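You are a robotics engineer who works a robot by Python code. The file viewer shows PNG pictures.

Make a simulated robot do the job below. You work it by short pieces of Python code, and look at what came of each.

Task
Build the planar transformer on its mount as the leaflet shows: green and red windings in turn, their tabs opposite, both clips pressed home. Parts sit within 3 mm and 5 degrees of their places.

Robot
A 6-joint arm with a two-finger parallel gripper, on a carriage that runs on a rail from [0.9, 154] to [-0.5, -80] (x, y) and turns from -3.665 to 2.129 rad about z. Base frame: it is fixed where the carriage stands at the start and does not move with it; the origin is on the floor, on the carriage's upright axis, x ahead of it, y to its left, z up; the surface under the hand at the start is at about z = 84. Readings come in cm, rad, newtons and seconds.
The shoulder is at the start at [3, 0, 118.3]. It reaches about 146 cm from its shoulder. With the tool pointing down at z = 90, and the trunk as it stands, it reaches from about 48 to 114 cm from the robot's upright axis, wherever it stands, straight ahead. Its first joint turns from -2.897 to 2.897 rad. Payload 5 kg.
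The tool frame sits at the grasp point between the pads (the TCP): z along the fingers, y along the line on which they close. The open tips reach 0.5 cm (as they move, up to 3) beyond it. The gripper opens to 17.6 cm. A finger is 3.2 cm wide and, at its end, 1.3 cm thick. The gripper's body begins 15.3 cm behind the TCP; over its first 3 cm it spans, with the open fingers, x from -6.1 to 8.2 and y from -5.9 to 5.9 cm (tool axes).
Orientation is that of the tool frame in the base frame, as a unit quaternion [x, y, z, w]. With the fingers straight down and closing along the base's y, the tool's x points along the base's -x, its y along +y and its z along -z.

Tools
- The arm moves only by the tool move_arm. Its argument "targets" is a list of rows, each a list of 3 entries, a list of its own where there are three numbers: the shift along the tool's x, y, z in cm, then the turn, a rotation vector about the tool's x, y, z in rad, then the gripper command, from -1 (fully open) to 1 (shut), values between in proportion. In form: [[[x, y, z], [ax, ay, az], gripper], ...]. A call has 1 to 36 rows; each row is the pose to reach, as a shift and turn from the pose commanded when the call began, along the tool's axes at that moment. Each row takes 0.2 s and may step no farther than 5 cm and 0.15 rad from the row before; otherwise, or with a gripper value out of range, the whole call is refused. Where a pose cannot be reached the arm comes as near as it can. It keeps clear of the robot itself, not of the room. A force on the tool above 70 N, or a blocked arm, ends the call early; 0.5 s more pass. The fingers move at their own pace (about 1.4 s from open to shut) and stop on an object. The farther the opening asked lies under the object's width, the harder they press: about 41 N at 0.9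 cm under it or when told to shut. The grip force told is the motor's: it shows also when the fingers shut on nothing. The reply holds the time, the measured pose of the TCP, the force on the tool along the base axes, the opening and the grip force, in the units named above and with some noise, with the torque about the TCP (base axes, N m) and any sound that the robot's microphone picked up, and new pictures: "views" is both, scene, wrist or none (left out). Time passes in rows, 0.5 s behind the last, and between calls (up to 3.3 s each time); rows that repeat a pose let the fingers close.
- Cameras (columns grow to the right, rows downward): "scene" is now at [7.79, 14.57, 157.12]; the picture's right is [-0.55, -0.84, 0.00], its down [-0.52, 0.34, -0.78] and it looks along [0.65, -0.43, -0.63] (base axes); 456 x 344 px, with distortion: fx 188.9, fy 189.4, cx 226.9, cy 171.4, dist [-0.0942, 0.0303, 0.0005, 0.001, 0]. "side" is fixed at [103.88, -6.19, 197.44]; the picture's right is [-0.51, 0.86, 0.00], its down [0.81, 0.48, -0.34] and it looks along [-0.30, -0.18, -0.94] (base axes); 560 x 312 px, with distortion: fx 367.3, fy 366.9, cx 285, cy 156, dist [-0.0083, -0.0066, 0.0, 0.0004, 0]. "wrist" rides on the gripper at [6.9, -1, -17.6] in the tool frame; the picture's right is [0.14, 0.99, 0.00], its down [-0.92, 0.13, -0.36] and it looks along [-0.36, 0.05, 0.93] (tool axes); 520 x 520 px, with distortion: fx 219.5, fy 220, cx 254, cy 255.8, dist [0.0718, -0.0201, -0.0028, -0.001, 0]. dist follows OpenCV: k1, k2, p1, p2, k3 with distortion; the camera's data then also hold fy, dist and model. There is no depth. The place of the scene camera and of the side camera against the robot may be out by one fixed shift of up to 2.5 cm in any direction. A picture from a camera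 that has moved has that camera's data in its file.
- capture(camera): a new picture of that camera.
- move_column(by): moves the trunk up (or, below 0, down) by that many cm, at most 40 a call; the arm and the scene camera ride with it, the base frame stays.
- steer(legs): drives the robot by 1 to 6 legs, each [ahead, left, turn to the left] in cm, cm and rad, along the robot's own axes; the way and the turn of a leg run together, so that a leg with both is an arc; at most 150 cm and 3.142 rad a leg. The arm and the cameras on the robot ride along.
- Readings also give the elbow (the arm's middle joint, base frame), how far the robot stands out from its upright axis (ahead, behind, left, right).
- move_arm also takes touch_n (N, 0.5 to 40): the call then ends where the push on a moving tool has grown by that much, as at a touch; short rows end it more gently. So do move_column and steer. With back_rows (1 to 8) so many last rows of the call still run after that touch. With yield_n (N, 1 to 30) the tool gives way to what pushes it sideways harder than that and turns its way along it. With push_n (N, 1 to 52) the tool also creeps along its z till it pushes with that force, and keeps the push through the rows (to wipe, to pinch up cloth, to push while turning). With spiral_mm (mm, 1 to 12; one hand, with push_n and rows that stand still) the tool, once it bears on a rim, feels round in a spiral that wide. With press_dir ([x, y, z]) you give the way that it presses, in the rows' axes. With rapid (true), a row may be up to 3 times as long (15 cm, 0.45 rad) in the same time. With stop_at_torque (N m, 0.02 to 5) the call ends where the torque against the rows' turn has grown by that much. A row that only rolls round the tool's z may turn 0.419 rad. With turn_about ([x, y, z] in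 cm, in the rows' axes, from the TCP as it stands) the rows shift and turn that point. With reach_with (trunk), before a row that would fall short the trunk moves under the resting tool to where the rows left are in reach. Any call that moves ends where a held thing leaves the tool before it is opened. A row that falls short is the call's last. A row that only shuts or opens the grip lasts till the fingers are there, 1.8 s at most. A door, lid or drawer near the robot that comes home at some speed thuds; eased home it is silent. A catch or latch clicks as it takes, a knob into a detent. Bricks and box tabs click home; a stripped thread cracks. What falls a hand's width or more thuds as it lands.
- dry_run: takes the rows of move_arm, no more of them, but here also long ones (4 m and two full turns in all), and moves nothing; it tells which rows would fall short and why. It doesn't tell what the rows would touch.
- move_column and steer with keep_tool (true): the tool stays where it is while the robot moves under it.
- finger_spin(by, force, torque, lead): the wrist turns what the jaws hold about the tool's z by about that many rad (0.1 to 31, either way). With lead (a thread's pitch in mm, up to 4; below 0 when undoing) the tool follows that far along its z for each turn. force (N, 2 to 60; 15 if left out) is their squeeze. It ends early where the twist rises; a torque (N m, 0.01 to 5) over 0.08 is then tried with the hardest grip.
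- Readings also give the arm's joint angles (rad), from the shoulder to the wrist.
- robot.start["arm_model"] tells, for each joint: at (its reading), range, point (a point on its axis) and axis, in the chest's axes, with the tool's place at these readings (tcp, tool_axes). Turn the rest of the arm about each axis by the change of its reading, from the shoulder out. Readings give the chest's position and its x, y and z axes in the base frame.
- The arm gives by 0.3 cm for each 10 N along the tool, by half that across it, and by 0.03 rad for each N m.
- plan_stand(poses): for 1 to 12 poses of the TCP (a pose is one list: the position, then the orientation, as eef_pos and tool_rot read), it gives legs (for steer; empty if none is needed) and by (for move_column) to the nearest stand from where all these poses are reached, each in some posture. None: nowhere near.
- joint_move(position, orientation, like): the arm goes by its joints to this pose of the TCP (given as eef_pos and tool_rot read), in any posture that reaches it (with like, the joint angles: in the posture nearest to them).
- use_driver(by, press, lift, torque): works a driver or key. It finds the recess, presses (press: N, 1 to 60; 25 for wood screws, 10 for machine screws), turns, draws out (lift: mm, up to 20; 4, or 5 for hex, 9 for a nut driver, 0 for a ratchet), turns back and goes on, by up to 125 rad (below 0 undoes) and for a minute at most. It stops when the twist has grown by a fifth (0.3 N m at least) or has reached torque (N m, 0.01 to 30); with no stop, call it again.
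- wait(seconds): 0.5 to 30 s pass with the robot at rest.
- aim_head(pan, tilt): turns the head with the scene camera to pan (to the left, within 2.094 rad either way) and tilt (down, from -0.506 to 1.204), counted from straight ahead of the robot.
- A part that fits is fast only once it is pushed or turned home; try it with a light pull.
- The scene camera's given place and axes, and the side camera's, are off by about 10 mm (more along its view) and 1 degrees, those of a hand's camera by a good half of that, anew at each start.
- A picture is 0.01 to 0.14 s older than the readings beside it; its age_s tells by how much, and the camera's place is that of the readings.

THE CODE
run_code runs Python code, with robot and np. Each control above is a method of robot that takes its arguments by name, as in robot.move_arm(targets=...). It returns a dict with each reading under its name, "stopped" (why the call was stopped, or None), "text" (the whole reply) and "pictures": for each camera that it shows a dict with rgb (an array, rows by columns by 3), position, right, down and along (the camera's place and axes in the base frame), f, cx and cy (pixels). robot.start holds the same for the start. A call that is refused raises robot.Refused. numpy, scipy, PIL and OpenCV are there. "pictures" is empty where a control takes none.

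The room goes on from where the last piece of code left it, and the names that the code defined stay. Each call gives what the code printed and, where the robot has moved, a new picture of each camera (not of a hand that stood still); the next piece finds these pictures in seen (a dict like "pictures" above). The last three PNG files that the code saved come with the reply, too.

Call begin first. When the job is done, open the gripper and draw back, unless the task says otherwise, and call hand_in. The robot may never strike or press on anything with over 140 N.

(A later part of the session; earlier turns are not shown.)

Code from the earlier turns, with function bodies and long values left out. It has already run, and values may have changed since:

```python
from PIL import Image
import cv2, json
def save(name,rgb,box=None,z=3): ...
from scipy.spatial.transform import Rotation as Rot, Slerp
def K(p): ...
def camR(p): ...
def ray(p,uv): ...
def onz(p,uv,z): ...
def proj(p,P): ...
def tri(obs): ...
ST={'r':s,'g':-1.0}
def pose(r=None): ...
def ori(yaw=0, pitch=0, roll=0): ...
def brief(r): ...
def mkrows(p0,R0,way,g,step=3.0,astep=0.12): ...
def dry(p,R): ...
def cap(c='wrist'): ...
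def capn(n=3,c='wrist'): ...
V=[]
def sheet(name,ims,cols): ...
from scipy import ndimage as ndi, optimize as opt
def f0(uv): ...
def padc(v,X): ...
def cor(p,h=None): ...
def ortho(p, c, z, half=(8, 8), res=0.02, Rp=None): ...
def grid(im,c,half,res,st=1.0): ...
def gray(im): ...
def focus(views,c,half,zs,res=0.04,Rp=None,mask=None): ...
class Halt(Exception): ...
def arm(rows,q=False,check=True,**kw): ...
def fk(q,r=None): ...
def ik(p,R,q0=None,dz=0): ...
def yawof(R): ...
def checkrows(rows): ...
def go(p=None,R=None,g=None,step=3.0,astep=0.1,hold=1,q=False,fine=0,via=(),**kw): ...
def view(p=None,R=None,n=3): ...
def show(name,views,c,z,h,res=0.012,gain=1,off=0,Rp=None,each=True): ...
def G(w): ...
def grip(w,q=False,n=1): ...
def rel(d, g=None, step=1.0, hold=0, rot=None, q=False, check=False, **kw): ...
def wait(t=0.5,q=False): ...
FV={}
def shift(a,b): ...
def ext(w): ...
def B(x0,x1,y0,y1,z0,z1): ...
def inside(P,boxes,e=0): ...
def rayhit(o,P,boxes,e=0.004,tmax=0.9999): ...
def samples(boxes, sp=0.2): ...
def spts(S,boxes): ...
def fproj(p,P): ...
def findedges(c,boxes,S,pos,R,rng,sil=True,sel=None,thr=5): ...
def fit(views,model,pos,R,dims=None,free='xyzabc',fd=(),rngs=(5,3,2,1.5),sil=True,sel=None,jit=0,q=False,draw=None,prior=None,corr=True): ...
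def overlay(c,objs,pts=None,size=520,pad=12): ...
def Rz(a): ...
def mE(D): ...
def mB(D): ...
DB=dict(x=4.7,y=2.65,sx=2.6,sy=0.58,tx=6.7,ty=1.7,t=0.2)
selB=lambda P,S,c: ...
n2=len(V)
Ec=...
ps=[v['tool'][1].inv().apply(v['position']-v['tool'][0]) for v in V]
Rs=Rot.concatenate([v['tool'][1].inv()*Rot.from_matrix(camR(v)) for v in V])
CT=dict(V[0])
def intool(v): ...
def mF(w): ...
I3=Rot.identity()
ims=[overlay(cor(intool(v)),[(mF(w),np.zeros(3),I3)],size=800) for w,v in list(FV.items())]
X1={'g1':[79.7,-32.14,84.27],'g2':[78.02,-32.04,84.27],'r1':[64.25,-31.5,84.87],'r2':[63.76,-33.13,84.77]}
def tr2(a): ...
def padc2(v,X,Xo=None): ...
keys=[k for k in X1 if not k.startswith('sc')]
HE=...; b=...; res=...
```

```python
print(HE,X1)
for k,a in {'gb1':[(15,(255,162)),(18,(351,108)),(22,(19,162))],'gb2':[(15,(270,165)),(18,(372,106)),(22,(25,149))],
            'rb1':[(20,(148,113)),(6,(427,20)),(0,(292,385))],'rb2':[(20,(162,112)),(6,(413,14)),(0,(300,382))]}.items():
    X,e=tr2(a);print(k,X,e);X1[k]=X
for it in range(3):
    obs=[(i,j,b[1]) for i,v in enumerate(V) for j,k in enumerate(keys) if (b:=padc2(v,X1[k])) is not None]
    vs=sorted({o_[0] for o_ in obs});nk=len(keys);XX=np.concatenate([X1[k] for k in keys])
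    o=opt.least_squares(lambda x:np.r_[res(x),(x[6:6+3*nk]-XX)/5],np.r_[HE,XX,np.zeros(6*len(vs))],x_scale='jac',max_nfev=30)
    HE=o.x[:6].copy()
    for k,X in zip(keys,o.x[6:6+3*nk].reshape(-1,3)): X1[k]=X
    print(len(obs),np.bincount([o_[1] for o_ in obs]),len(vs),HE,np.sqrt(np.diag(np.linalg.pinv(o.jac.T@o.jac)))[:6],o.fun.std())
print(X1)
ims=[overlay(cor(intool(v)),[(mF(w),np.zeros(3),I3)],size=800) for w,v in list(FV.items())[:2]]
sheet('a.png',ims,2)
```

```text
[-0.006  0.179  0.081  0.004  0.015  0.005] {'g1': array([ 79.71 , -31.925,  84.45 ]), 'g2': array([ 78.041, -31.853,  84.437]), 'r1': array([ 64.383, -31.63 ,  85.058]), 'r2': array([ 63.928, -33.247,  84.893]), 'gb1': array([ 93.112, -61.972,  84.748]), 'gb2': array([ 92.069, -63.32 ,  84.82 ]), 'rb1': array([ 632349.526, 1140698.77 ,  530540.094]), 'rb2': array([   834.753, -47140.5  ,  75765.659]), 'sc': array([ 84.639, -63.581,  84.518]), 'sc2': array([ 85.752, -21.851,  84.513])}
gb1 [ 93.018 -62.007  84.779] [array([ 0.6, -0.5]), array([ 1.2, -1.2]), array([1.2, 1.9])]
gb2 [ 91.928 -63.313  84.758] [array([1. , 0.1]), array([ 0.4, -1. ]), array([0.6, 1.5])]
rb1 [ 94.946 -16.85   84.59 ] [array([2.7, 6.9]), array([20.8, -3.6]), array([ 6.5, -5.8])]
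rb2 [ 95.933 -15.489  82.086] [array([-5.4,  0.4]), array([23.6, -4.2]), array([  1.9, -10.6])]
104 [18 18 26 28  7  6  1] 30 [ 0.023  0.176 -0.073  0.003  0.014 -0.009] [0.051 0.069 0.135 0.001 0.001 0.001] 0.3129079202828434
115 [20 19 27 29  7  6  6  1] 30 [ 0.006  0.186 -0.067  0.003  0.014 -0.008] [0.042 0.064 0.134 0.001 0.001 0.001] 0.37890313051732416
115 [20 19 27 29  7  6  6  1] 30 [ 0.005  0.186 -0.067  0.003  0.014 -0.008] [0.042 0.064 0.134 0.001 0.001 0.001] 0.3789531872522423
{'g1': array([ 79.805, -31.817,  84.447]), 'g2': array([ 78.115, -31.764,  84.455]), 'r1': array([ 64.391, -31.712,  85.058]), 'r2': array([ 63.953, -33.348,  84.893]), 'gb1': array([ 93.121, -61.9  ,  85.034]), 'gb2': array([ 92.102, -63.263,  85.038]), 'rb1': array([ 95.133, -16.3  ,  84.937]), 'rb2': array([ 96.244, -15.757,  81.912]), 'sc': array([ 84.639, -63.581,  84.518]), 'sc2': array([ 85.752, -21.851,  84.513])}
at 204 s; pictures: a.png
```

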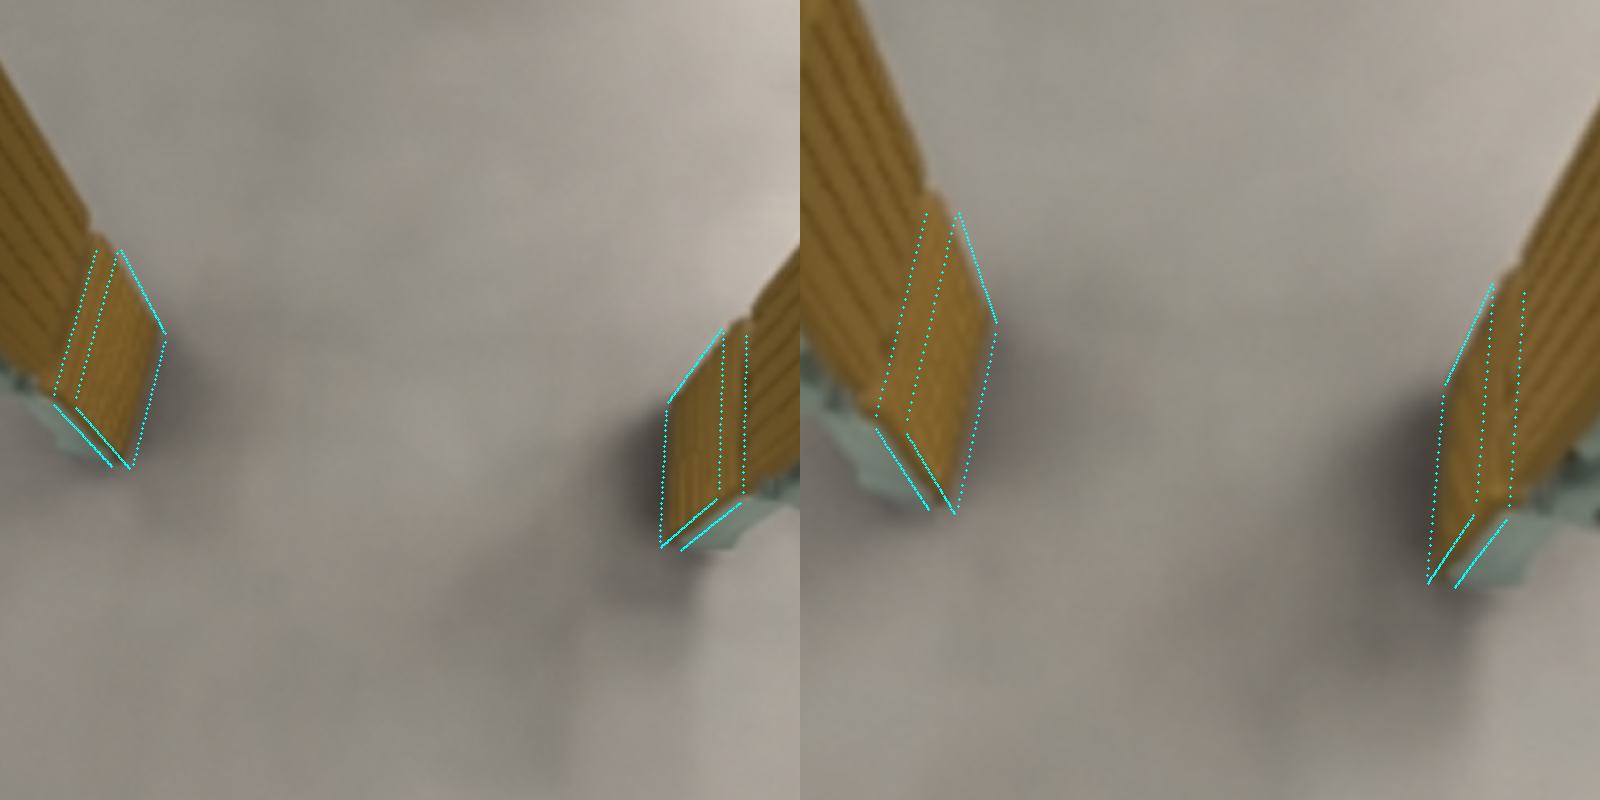

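```python
keys=keys[:6]
for it in range(2):
    obs=[(i,j,b[1]) for i,v in enumerate(V) for j,k in enumerate(keys) if (b:=padc2(v,X1[k])) is not None]
    vs=sorted({o_[0] for o_ in obs});nk=len(keys);XX=np.concatenate([X1[k] for k in keys])
    o=opt.least_squares(lambda x:np.r_[res(x),(x[6:6+3*nk]-XX)/5,(x[[8,11]]-84.28)/0.08],np.r_[HE,XX,np.zeros(6*len(vs))],x_scale='jac',max_nfev=30)
    HE=o.x[:6].copy()
    for k,X in zip(keys,o.x[6:6+3*nk].reshape(-1,3)): X1[k]=X
    print(len(obs),HE,o.fun.std())
print(X1)
# per-view refined cameras
VR={i:cor(V[i],HE+o.x[6+3*nk:].reshape(-1,6)[a]) for a,i in enumerate(vs)}
gA=fit([VR[i] for i in(0,1,2,3,5,6,4,7,8)],mB,(79.15,-25.95,84.25),Rz(-92),DB,free='xyzc',fd=('x','y','sx','sy','ty','t'),rngs=(2.5,2,1.5,1.5),sel=selB,corr=False)
c=(71,-24.5);h=(4,5.5)
zs=np.arange(86.4,87.6,0.05)
def focus2(views,c,half,zs,res=0.04):
    out=[]
    for z in zs:
        Gs=[gray(ortho(v,c,z,half,res)) for v in views]
        Gs=[ndi.gaussian_filter(g,1)-ndi.gaussian_filter(g,8) for g in Gs]
        out.append(np.mean([g/g.std() for g in Gs],0).var())
    return np.array(out)
f=focus2([VR[i] for i in range(9)],c,(3.5,5),zs);zt=zs[f.argmax()];print(zt,f.max())
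im=np.mean([ortho(VR[i],c,zt,h,0.008) for i in (0,1,2,3,5,6)],0)
Image.fromarray(grid(np.clip((im-100)*2,0,255).astype(np.uint8),c,h,0.008)).save('a.png')
Ec=fit(V[n2:]+V[21:25],mE,(71.5,-48.2,84.0),Rz(12),dict(x=2.5,y=3.28,h=1.55,t=0.45,l=0.45,c=0.47),free='xyc',jit=0.08,sil=True,rngs=(4,2,1.5,1.5))
Ec=fit(V[n2:]+V[21:25],mE,Ec[0],Ec[1],Ec[2],free='xyc',fd=('x','y','h','t','l'),jit=0.03,draw='b.png',sil=True,rngs=(3,2,1.5,1.5))
print(Ec[3])
```

```text
108 [ 0.06   0.122  0.07   0.003  0.013 -0.009] 0.37495608091000826
108 [ 0.06   0.122  0.07   0.003  0.013 -0.009] 0.374894256755921
{'g1': array([ 79.808, -31.803,  84.302]), 'g2': array([ 78.118, -31.751,  84.308]), 'r1': array([ 64.393, -31.706,  84.909]), 'r2': array([ 63.955, -33.342,  84.744]), 'gb1': array([ 93.14 , -61.901,  84.87 ]), 'gb2': array([ 92.121, -63.264,  84.871]), 'rb1': array([ 95.133, -16.3  ,  84.937]), 'rb2': array([ 96.244, -15.757,  81.912]), 'sc': array([ 84.639, -63.581,  84.518]), 'sc2': array([ 85.752, -21.851,  84.513])}
pos [ 79.111 -25.973  84.339] yaw -91.78 n [ 0. -0.  1.] {'x': np.float64(4.705), 'y': np.float64(2.745), 'sx': np.float64(2.538), 'sy': np.float64(0.557), 'ty': np.float64(1.71), 't': np.float64(0.24)} med 0.113 1854
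86.99999999999997 0.65454346
pos [ 71.335 -48.08   84.   ] yaw 12.11 n [0. 0. 1.] {} med 0.174 1844
pos [ 71.365 -48.042  84.   ] yaw 12.07 n [0. 0. 1.] {'x': np.float64(2.524), 'y': np.float64(3.329), 'h': np.float64(1.387), 't': np.float64(0.398), 'l': np.float64(0.463)} med 0.166 1851
[[ 0.101 -0.018  0.   ]
 [-0.009  0.045 -0.05 ]
 [ 0.016  0.091  0.061]
 [-0.01  -0.044 -0.005]
 [ 0.076  0.025  0.05 ]
 [-0.034 -0.024  0.004]
 [-0.015  0.018  0.036]
 [-0.007  0.049 -0.013]
 [-0.025 -0.056 -0.059]
 [ 0.023 -0.107 -0.004]]
at 204 s; pictures: a.png, b.png
```

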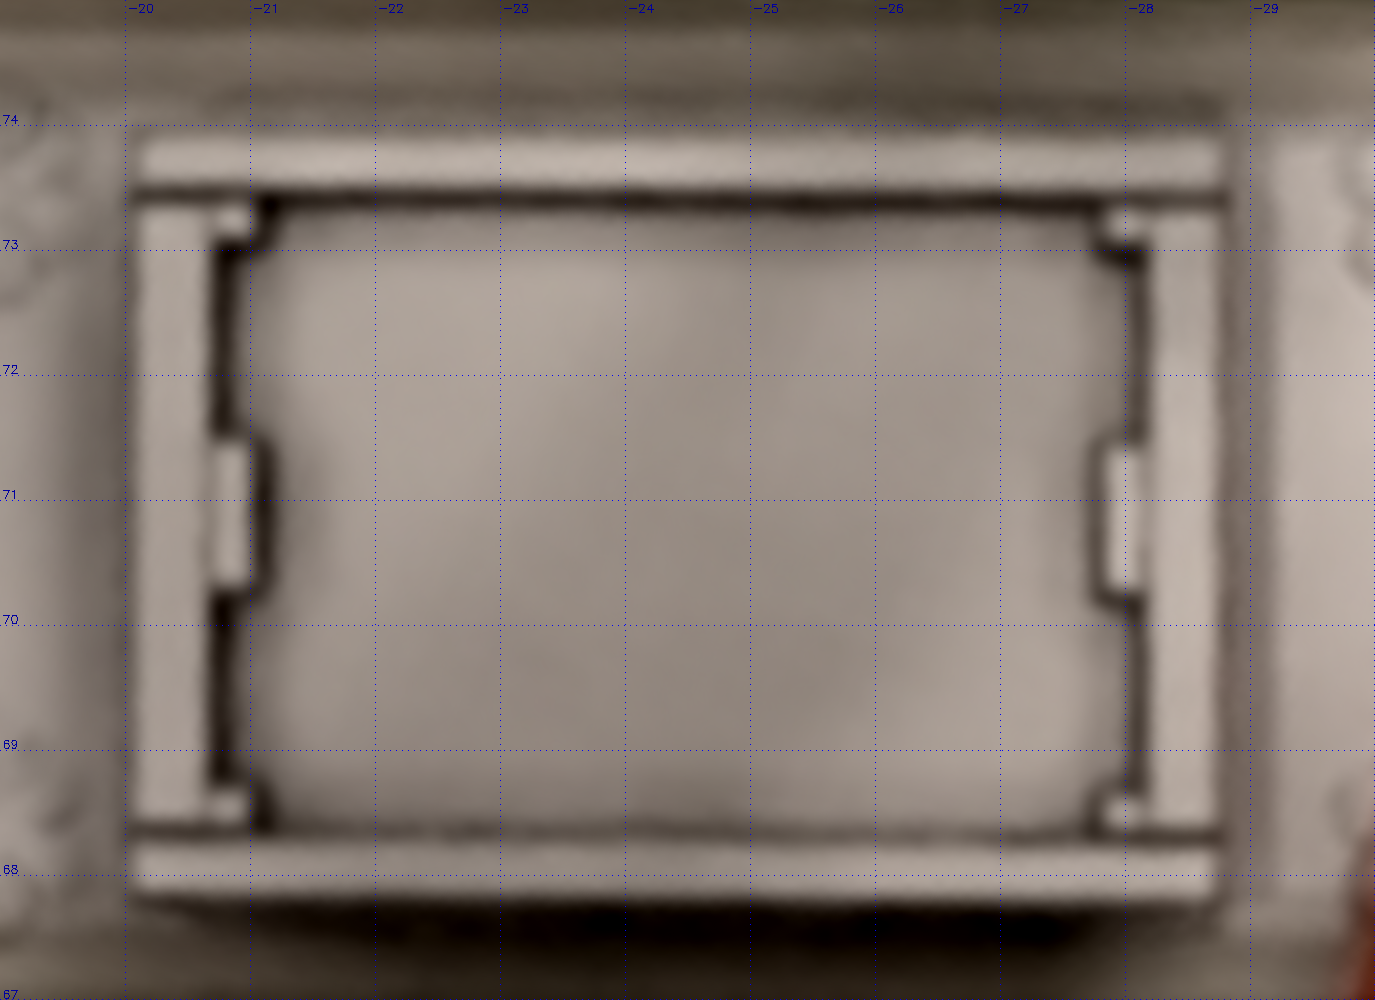

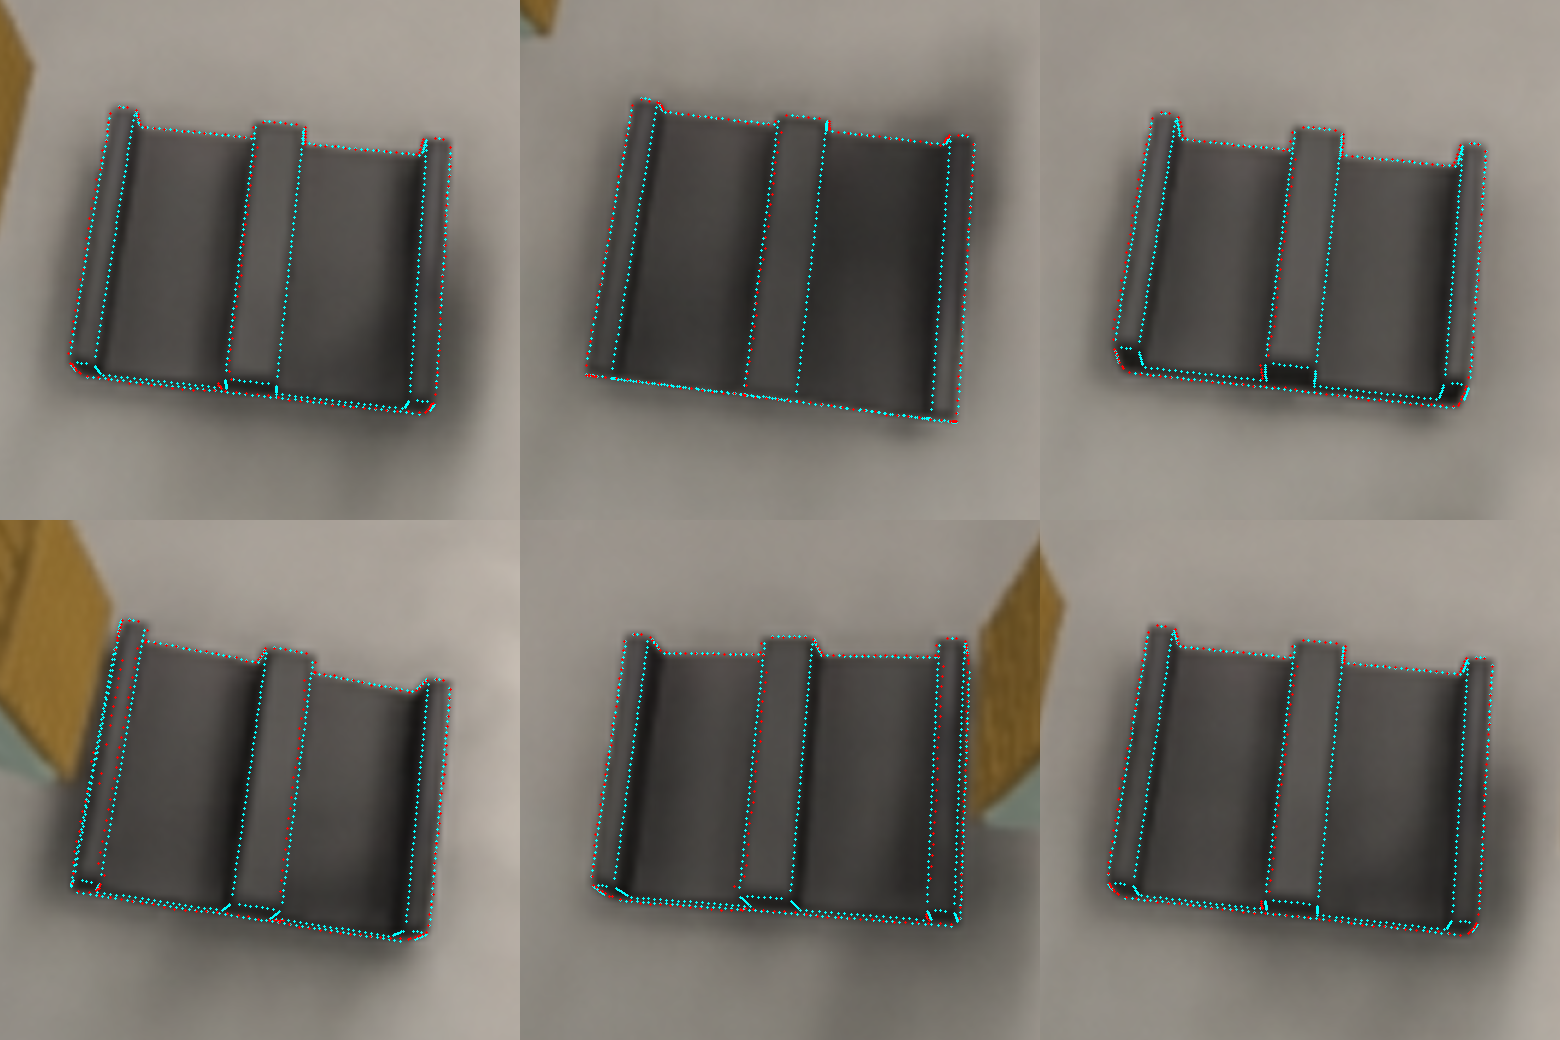

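```python
def mM(D):
    bx,by,bt,px,py,h,f,ix,iy,jy=[D[k] for k in('bx','by','bt','px','py','h','f','ix','iy','jy')]
    L=[B(-bx,bx,-by,by,0,bt),B(-px,px,-py,py,bt,f),B(-px,-ix,-py,py,f,h),B(ix,px,-py,py,f,h),B(-ix,ix,-py,-iy,f,h),B(-ix,ix,iy,py,f,h)]
    for sg in(1,-1):
        a,b=sorted((sg*jy,sg*iy))
        L+=[B(-.62,.62,a,b,f,h),B(2.18,ix,a,b,f,h),B(-ix,-2.18,a,b,f,h)]
    return L
DM=dict(bx=3.95,by=7.55,bt=0.4,px=3.05,py=4.35,h=3.0,f=2.7,ix=2.58,iy=3.73,jy=3.38)
selM=lambda P,S,c:~((P[:,1]<-5.5)&(P[:,0]<1.5))
Mt=fit([VR[i] for i in(0,1,2,3,5,6,8,4,7)],mM,(70.85,-24.41,84.0),Rz(-.25),DM,free='xyc',fd=('bx','by','bt','px','py','h','f','ix','iy','jy'),rngs=(2,1.5,1.5,1.2),sel=selM,corr=False,draw='a.png')
for i in (0,1,3,5,8): fit([VR[i]],mM,Mt[0]+[.1,-.1,0],Mt[1],Mt[2],free='xyzc',rngs=(3,2,1.5,1.2),sel=selM,corr=False,prior=[1,1,.3,1,1,1])
```

```text
pos [ 70.857 -24.429  84.   ] yaw -0.37 n [ 0. -0.  1.] {'bx': np.float64(3.895), 'by': np.float64(7.395), 'bt': np.float64(0.688), 'px': np.float64(3.04), 'py': np.float64(4.307), 'h': np.float64(3.049), 'f': np.float64(-12.603), 'ix': np.float64(2.642), 'iy': np.float64(3.788), 'jy': np.float64(3.447)} med 0.161 2716
pos [ 70.904 -24.428  83.941] yaw -0.5 n [ 0. -0.  1.] {} med 0.139 368
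pos [ 70.84  -24.425  84.01 ] yaw -0.37 n [ 0. -0.  1.] {} med 0.125 368
pos [ 70.841 -24.441  83.973] yaw -0.4 n [ 0. -0.  1.] {} med 0.156 350
pos [ 70.84  -24.474  84.223] yaw -0.42 n [ 0. -0.  1.] {} med 0.313 396
pos [ 71.098 -24.425  83.868] yaw -1.51 n [ 0. -0.  1.] {} med 0.254 273
at 204 s; pictures: a.png
```

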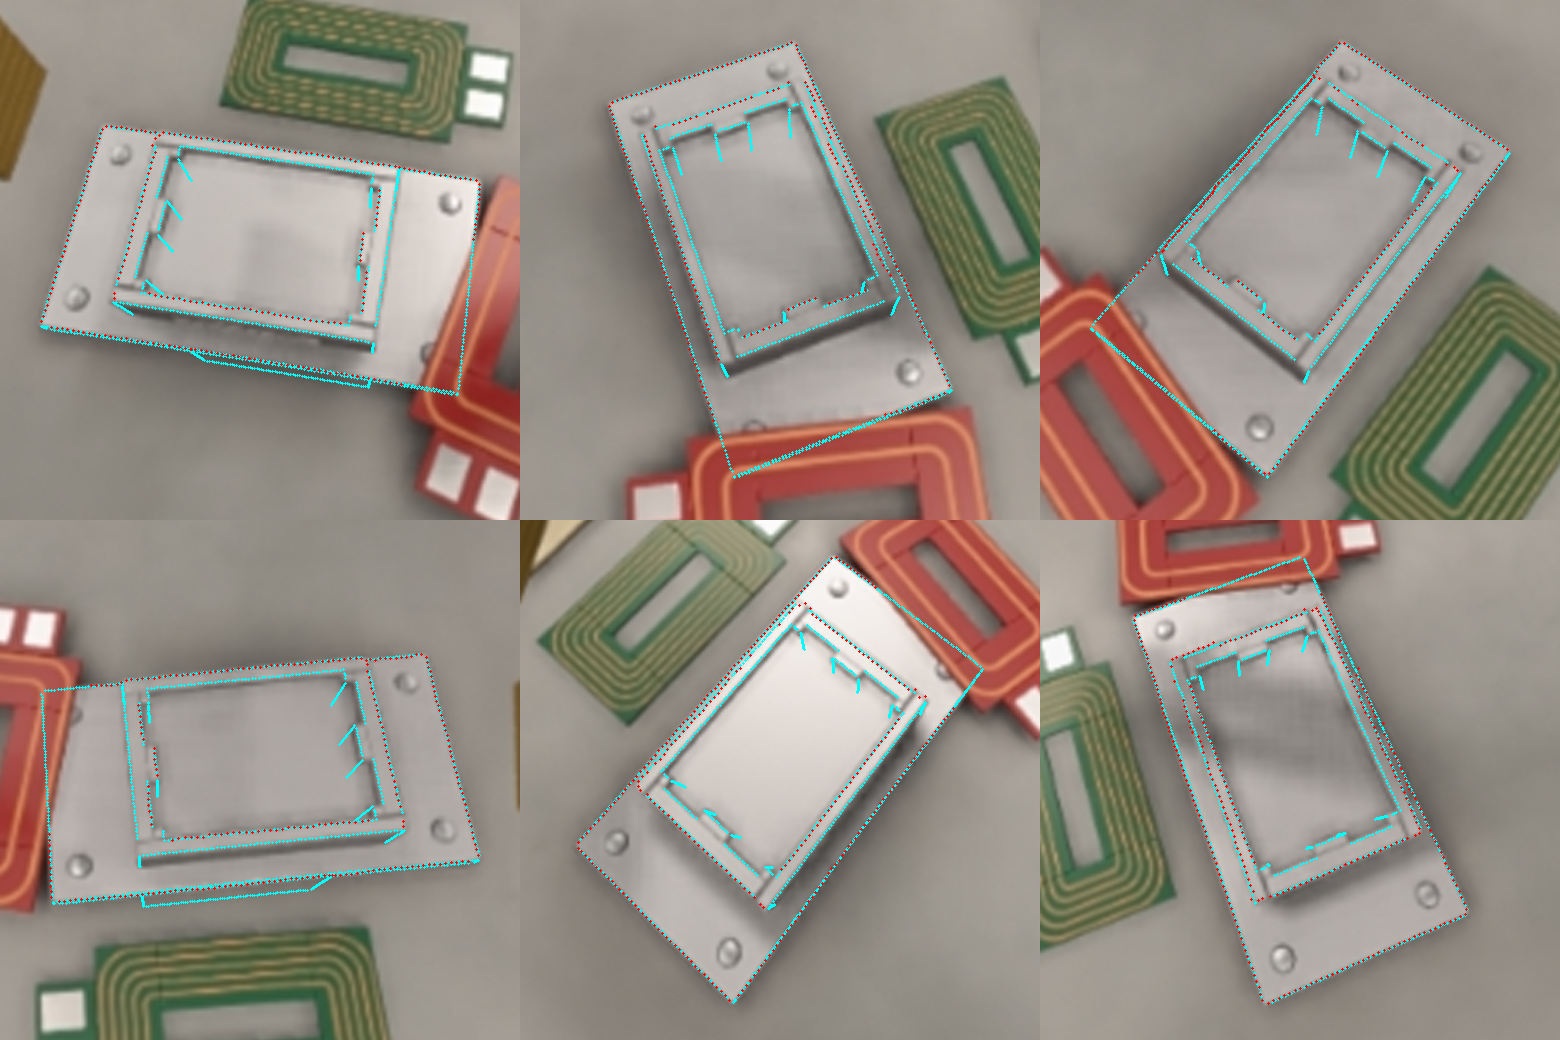

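```python
DM=dict(Mt[2]);DM['f']=2.7;DM['bt']=0.5
Mt=fit([VR[i] for i in(0,1,2,3,5,6,4,7)],mM,Mt[0],Mt[1],DM,free='xyc',fd=('bx','by','bt','px','py','h','ix','iy','jy'),rngs=(2,1.5,1.5,1.2),sel=selM,corr=False)
DM=Mt[2];MP=Mt[0];MR=Mt[1];DE=dict(x=2.5,y=3.3,h=1.42,t=0.42,l=0.46,c=0.45)
def fingers(w):
    e=ext(w);L=[]
    for sg in(1,-1):
        a,b=sorted((sg*(w/2-.15),sg*(w/2+1.7)));L.append(B(-1.8,1.8,a,b,e-4.5,e+.1))
        a,b=sorted((sg*(w/2),sg*(w/2+2.8)));L.append(B(-2.1,2.1,a,b,e-10,e-2.5))
        a,b=sorted((sg*(w/2),sg*(w/2+6)));L.append(B(-2.4,2.4,a,b,-16,e-6.5))
    return L
def grow(bx,e): return [b+np.array([[-e]*3,[e]*3]) for b in bx]
def tfit(v,model,pos,R,dims,occ=(),sel=None,world=True,**kw):
    # fit in the tool frame; pos,R given in the base frame (world) or tool frame
    p0,R0=v['tool']
    if world: pos=R0.inv().apply(np.array(pos)-p0);R=R0.inv()*R
    o=cor(CT)['position'];cur=[pos,R]
    def s2(P,S,c):
        W=cur[1].apply(P)+cur[0];ok=~rayhit(o,W,fingers(v['open']),tmax=1.02)
        for bx,pp,RR in occ: ok&=~rayhit(RR.inv().apply(o-pp),RR.inv().apply(W-pp),bx,tmax=1.0)
        return ok&(sel(P,S,c) if sel else True)
    q=kw.pop('q',False)
    out=fit([intool(v)],model,pos,R,dims,sel=s2,q=True,**kw)
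    if not q:
        print('  tool frame',out[0],'| base',R0.apply(out[0])+p0,'yaw',round((R0*out[1]).as_euler('ZYX',degrees=True)[0],2),'n',(R0*out[1]).as_matrix()[:,2],{k:round(out[2][k],3) for k in kw.get('fd',())})
    return out
def trel(d,rv=(0,0,0),g=None,step=1.0,hold=1,q=False,**kw):
    # shift and turn in tool axes, relative to the commanded pose
    d=np.array(d,float);rv=np.array(rv,float);g=ST['g'] if g is None else g
    n=int(max(1,np.ceil(np.linalg.norm(d)/step),np.ceil(np.linalg.norm(rv)/0.08)))
    rows=[[(d*i/n).tolist(),(rv*i/n).tolist(),g] for i in range(1,n+1)]
    return arm(rows+[rows[-1]]*hold,q=q,check=False,**kw)
grip(8,q=True,n=2)
v=view([Ec[0][0],Ec[0][1],89],ori(12.1))
e=tfit(v,mE,Ec[0],Ec[1],DE,free='xyzc',prior=[1,1,.2,1,1,1],rngs=(4,2,1.5),draw='a.png')
```

```text
pos [ 70.859 -24.426  84.   ] yaw -0.39 n [ 0. -0.  1.] {'bx': np.float64(3.892), 'by': np.float64(7.391), 'bt': np.float64(0.697), 'px': np.float64(3.065), 'py': np.float64(4.325), 'h': np.float64(2.976), 'ix': np.float64(2.634), 'iy': np.float64(3.781), 'jy': np.float64(3.44)} med 0.169 2562
  tool frame [ 0.164 -0.096  4.837] | base [ 71.339 -48.147  84.323] yaw 12.06 n [ 0. -0.  1.] {}
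at 206 s; pictures: scene, wrist, side, a.png
```

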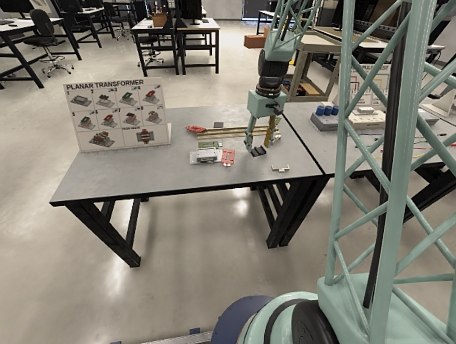

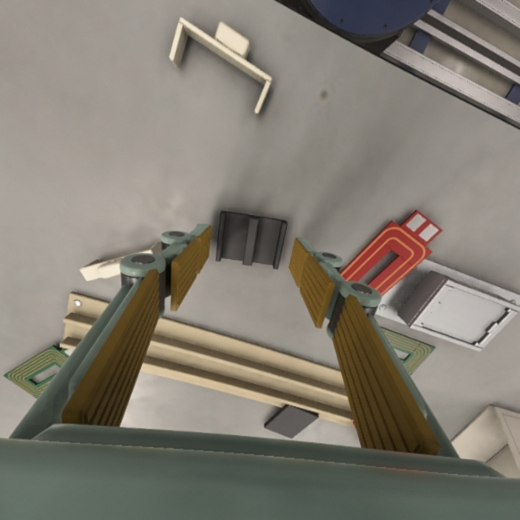

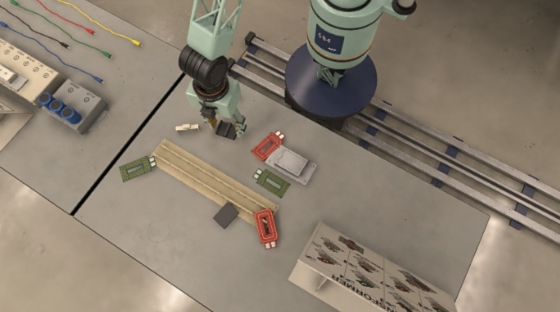

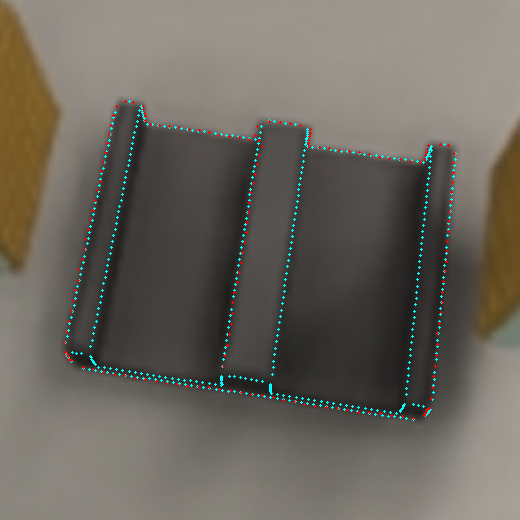

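```python
trel([0.1,-0.09,1.6],step=0.4)
grip(6.9,n=2);grip(6.05,n=3)
v=view();e0=tfit(v,mE,Ec[0],Ec[1],DE,free='xyzc',prior=[1,1,.1,1,1,1],rngs=(4,2,1.5))
trel([0,0,-3],step=0.5)
v=view();e=tfit(v,mE,e0[0],e0[1],DE,free='xyzc',prior=[1,1,.1,1,1,1],rngs=(3,2,1.5),world=False,draw='a.png')
```

```text
t 206.9 pos [71.47, -48.0, 87.38] z [ 0.002  0.002 -1.   ] yaw 12.1 F [-0.2, 0.6, -0.6] T [0.0, 0.04, 0.02] open 7.97 ff 0.1 stop None {}
t 207.9 pos [71.46, -48.0, 87.43] z [ 0.002  0.002 -1.   ] yaw 12.1 F [-0.2, 0.0, -0.3] T [-0.01, -0.02, 0.0] open 6.86 ff 0.1 stop None {'mean force': [0.18, -0.19, -0.16]}
  ! ['mean force: [0.18, -0.19, -0.16]']
t 209.1 pos [71.45, -47.99, 87.43] z [ 0.002  0.002 -1.   ] yaw 12.2 F [-0.8, 0.6, 0.4] T [0.02, 0.0, 0.02] open 6.61 ff 19.2 stop None {'mean force': [0.02, -0.04, -0.2]}
  ! ['mean force: [0.02, -0.04, -0.2]']
  tool frame [0.084 0.025 3.365] | base [ 71.369 -47.976  84.065] yaw 12.19 n [-0.  0.  1.] {}
t 211.2 pos [71.37, -48.32, 90.43] z [ 0.002  0.002 -1.   ] yaw 12.1 F [0.2, 0.0, -2.2] T [-0.01, 0.04, 0.01] open 6.61 ff 19.2 stop None {}
  tool frame [0.076 0.03  3.383] | base [ 71.296 -48.299  87.027] yaw 12.1 n [-0.  0.  1.] {}
at 212 s; pictures: scene, wrist, side, a.png
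```

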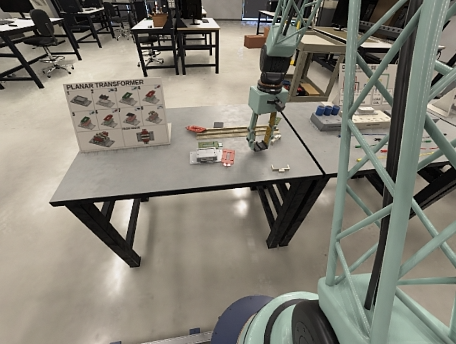

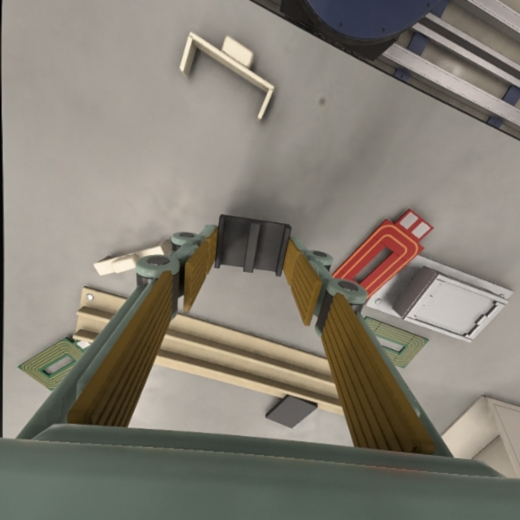

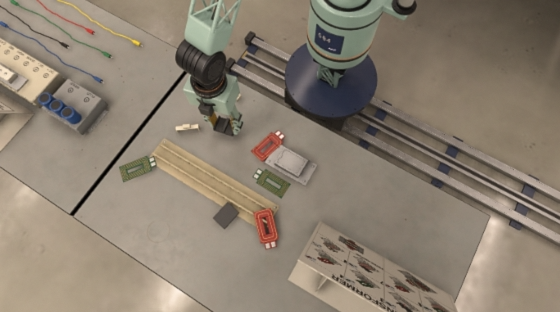

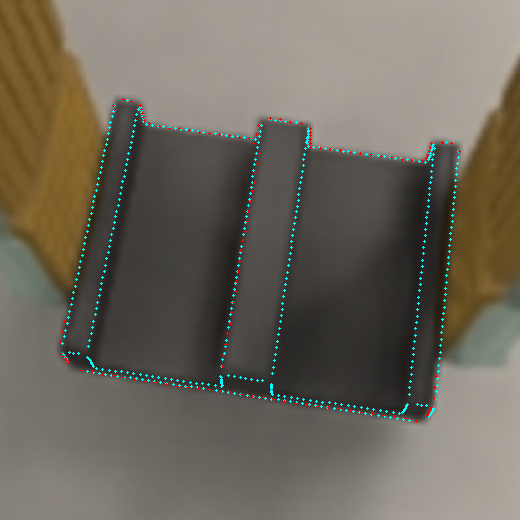

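```python
held=e
trel([0,0,-3],step=1.5,q=True)
go([MP[0]+0.08,MP[1],93.4],ori(-0.39),q=True)
v=view([MP[0]+0.08,MP[1],90.9],ori(-0.39))
def meas(v,draw='a.png'):
    global held
    held=tfit(v,mE,held[0],held[1],DE,free='xyc',rngs=(1.5,1.2),world=False,sel=lambda P,S,c:P[:,2]>0.2)
    m=tfit(v,mM,MP,MR,DM,free='xyzc',prior=[1,1,.08,1,1,1],rngs=(3,2,1.5,1.2),sel=selM,occ=[(grow(mE(DE),.15),held[0],held[1])])
    d=m[0]-held[0];a=(m[1]*held[1].inv()).as_rotvec()
    print('need',d,np.degrees(a))
    Image.fromarray(overlay(cor(intool(v)),[(mE(DE),held[0],held[1]),(mM(DM),m[0],m[1])],size=1100)).save(draw)
    return d,a
d,a=meas(v)
Image.fromarray(grid(ortho(cor(v),MP,87.0,(5,6),0.01),MP,(5,6),0.01)).save('b.png')
```

```text
tool frame [0.091 0.03  3.383] | base [ 70.726 -24.232  87.867] yaw -0.59 n [0.006 0.006 1.   ] {}
  tool frame [-0.112 -0.08   7.084] | base [ 70.913 -24.359  84.166] yaw -0.33 n [ 0. -0.  1.] {}
need [-0.203 -0.11   3.701] [-0.332 -0.354 -0.265]
at 216 s; pictures: scene, wrist, side, a.png, b.png
```

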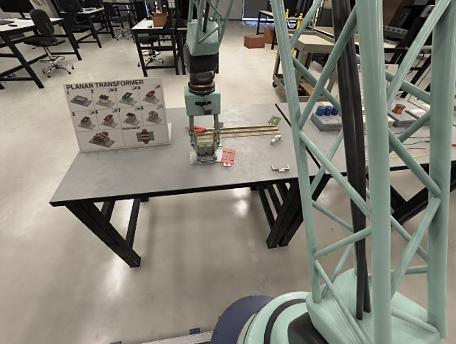

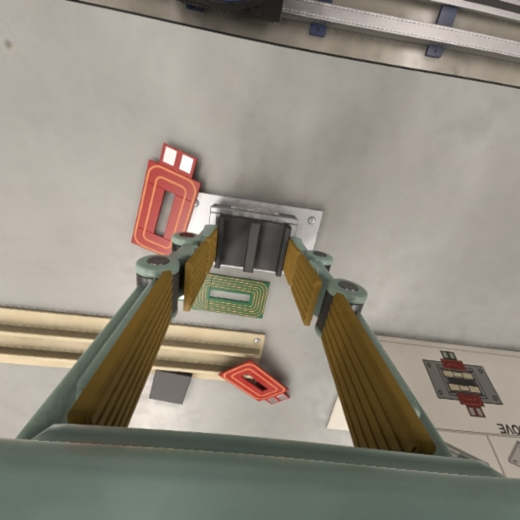

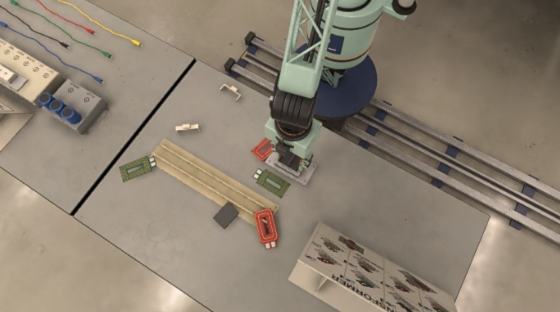

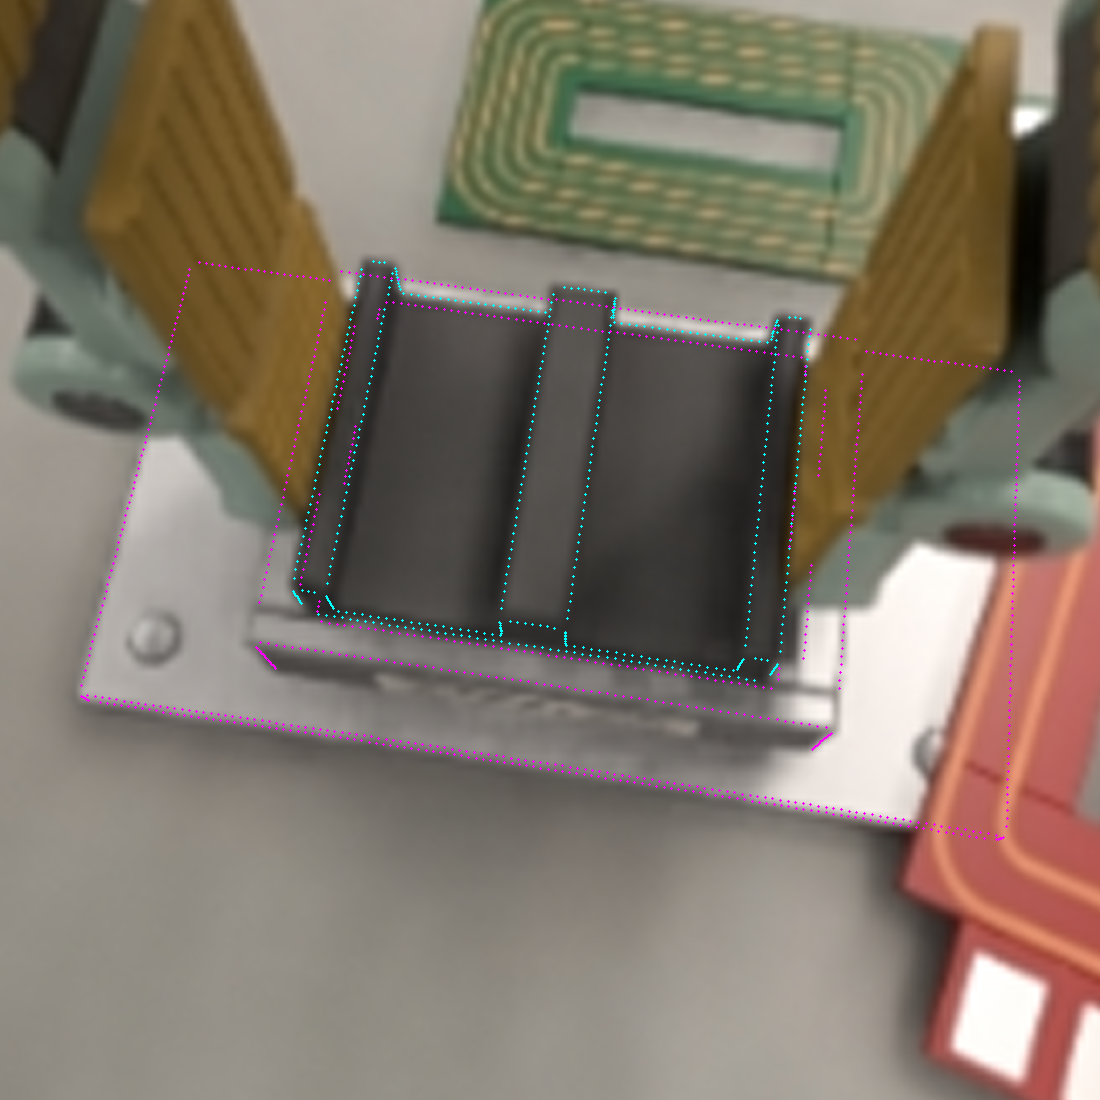

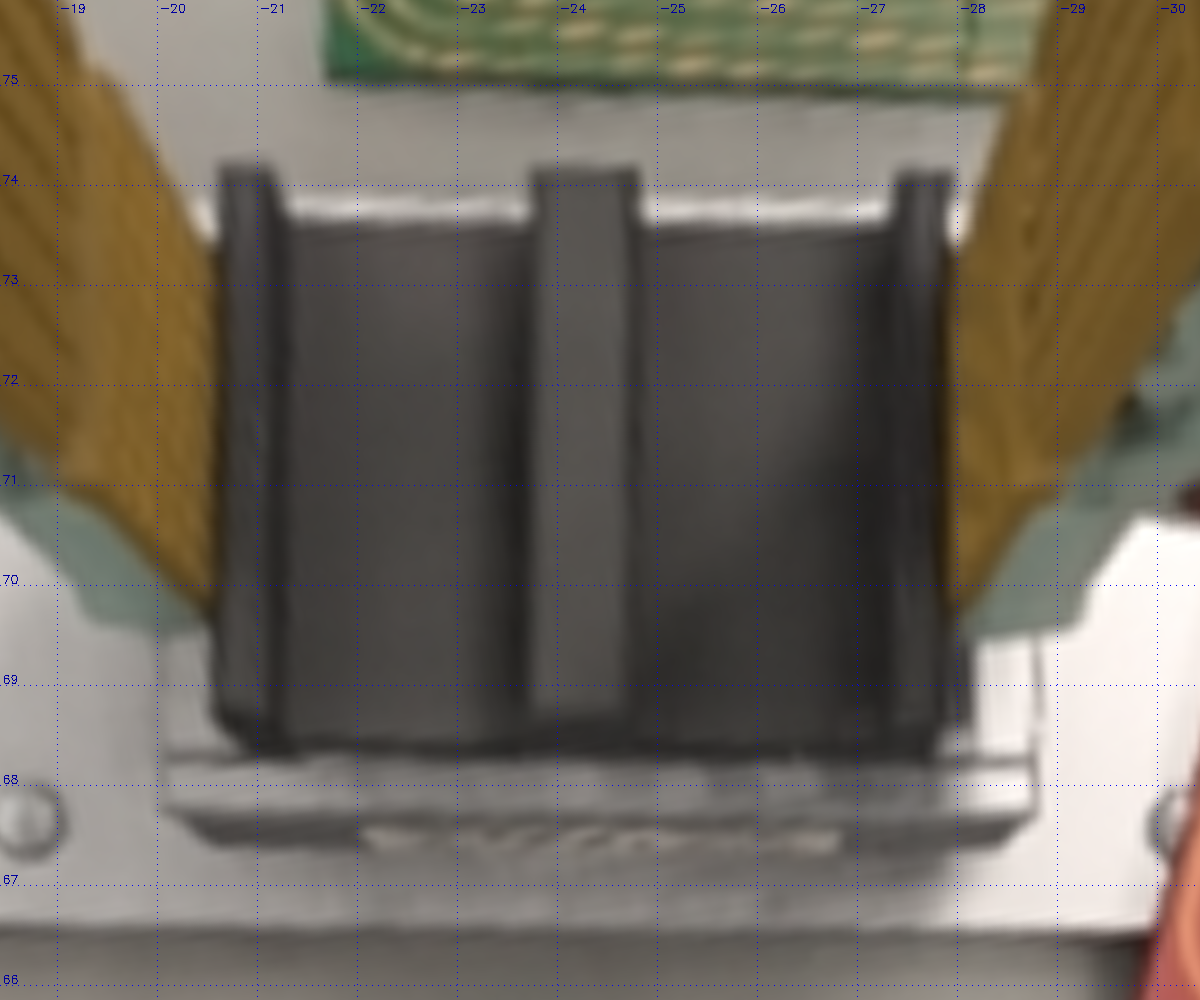

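```python
def tortho(v,zt,half=(5,6),res=0.01,c=(0,0),st=1.0):
    # view of the plane z=zt of the tool frame: up = -x, right = -y
    cam=cor(intool(v));im=ortho(cam,c,zt,half,res,Rot.from_euler('y',180,degrees=True))
    for k in np.arange(-20,21)*st:
        r=int((half[0]+k-c[0])/res);q=int((half[1]-k+c[1])/res)
        if 0<=r<im.shape[0]: im[r,::(3 if k==0 else 8)]=(0,90,255);cv2.putText(im,'%g'%k,(2,r-2),0,0.45,(0,0,200),1)
        if 0<=q<im.shape[1]: im[::(3 if k==0 else 8),q]=(0,90,255);cv2.putText(im,'%g'%k,(q+2,12),0,0.45,(0,0,200),1)
    return im
trel([-0.15,-0.07,0.55],a*[.7,.7,1],step=0.3)
v=view();d,a=meas(v)
print(v['tool'][0])
Image.fromarray(tortho(v,held[0][2]+d[2]-3)).save('b.png')
```

```text
t 216.8 pos [70.88, -24.54, 90.6] z [-0.002  0.006 -1.   ] yaw -0.6 F [0.4, 0.1, -2.0] T [0.01, 0.04, -0.01] open 6.61 ff 19.8 stop None {}
  tool frame [0.086 0.019 3.383] | base [ 70.767 -24.48   87.257] yaw -0.43 n [ 0.004 -0.004  1.   ] {}
  tool frame [-0.019  0.111  6.615] | base [ 70.868 -24.369  84.026] yaw -0.49 n [0. 0. 1.] {}
need [-0.106  0.093  3.232] [ 0.241 -0.242  0.055]
[ 70.86 -24.52  90.64]
at 217 s; pictures: scene, wrist, side, a.png, b.png
```

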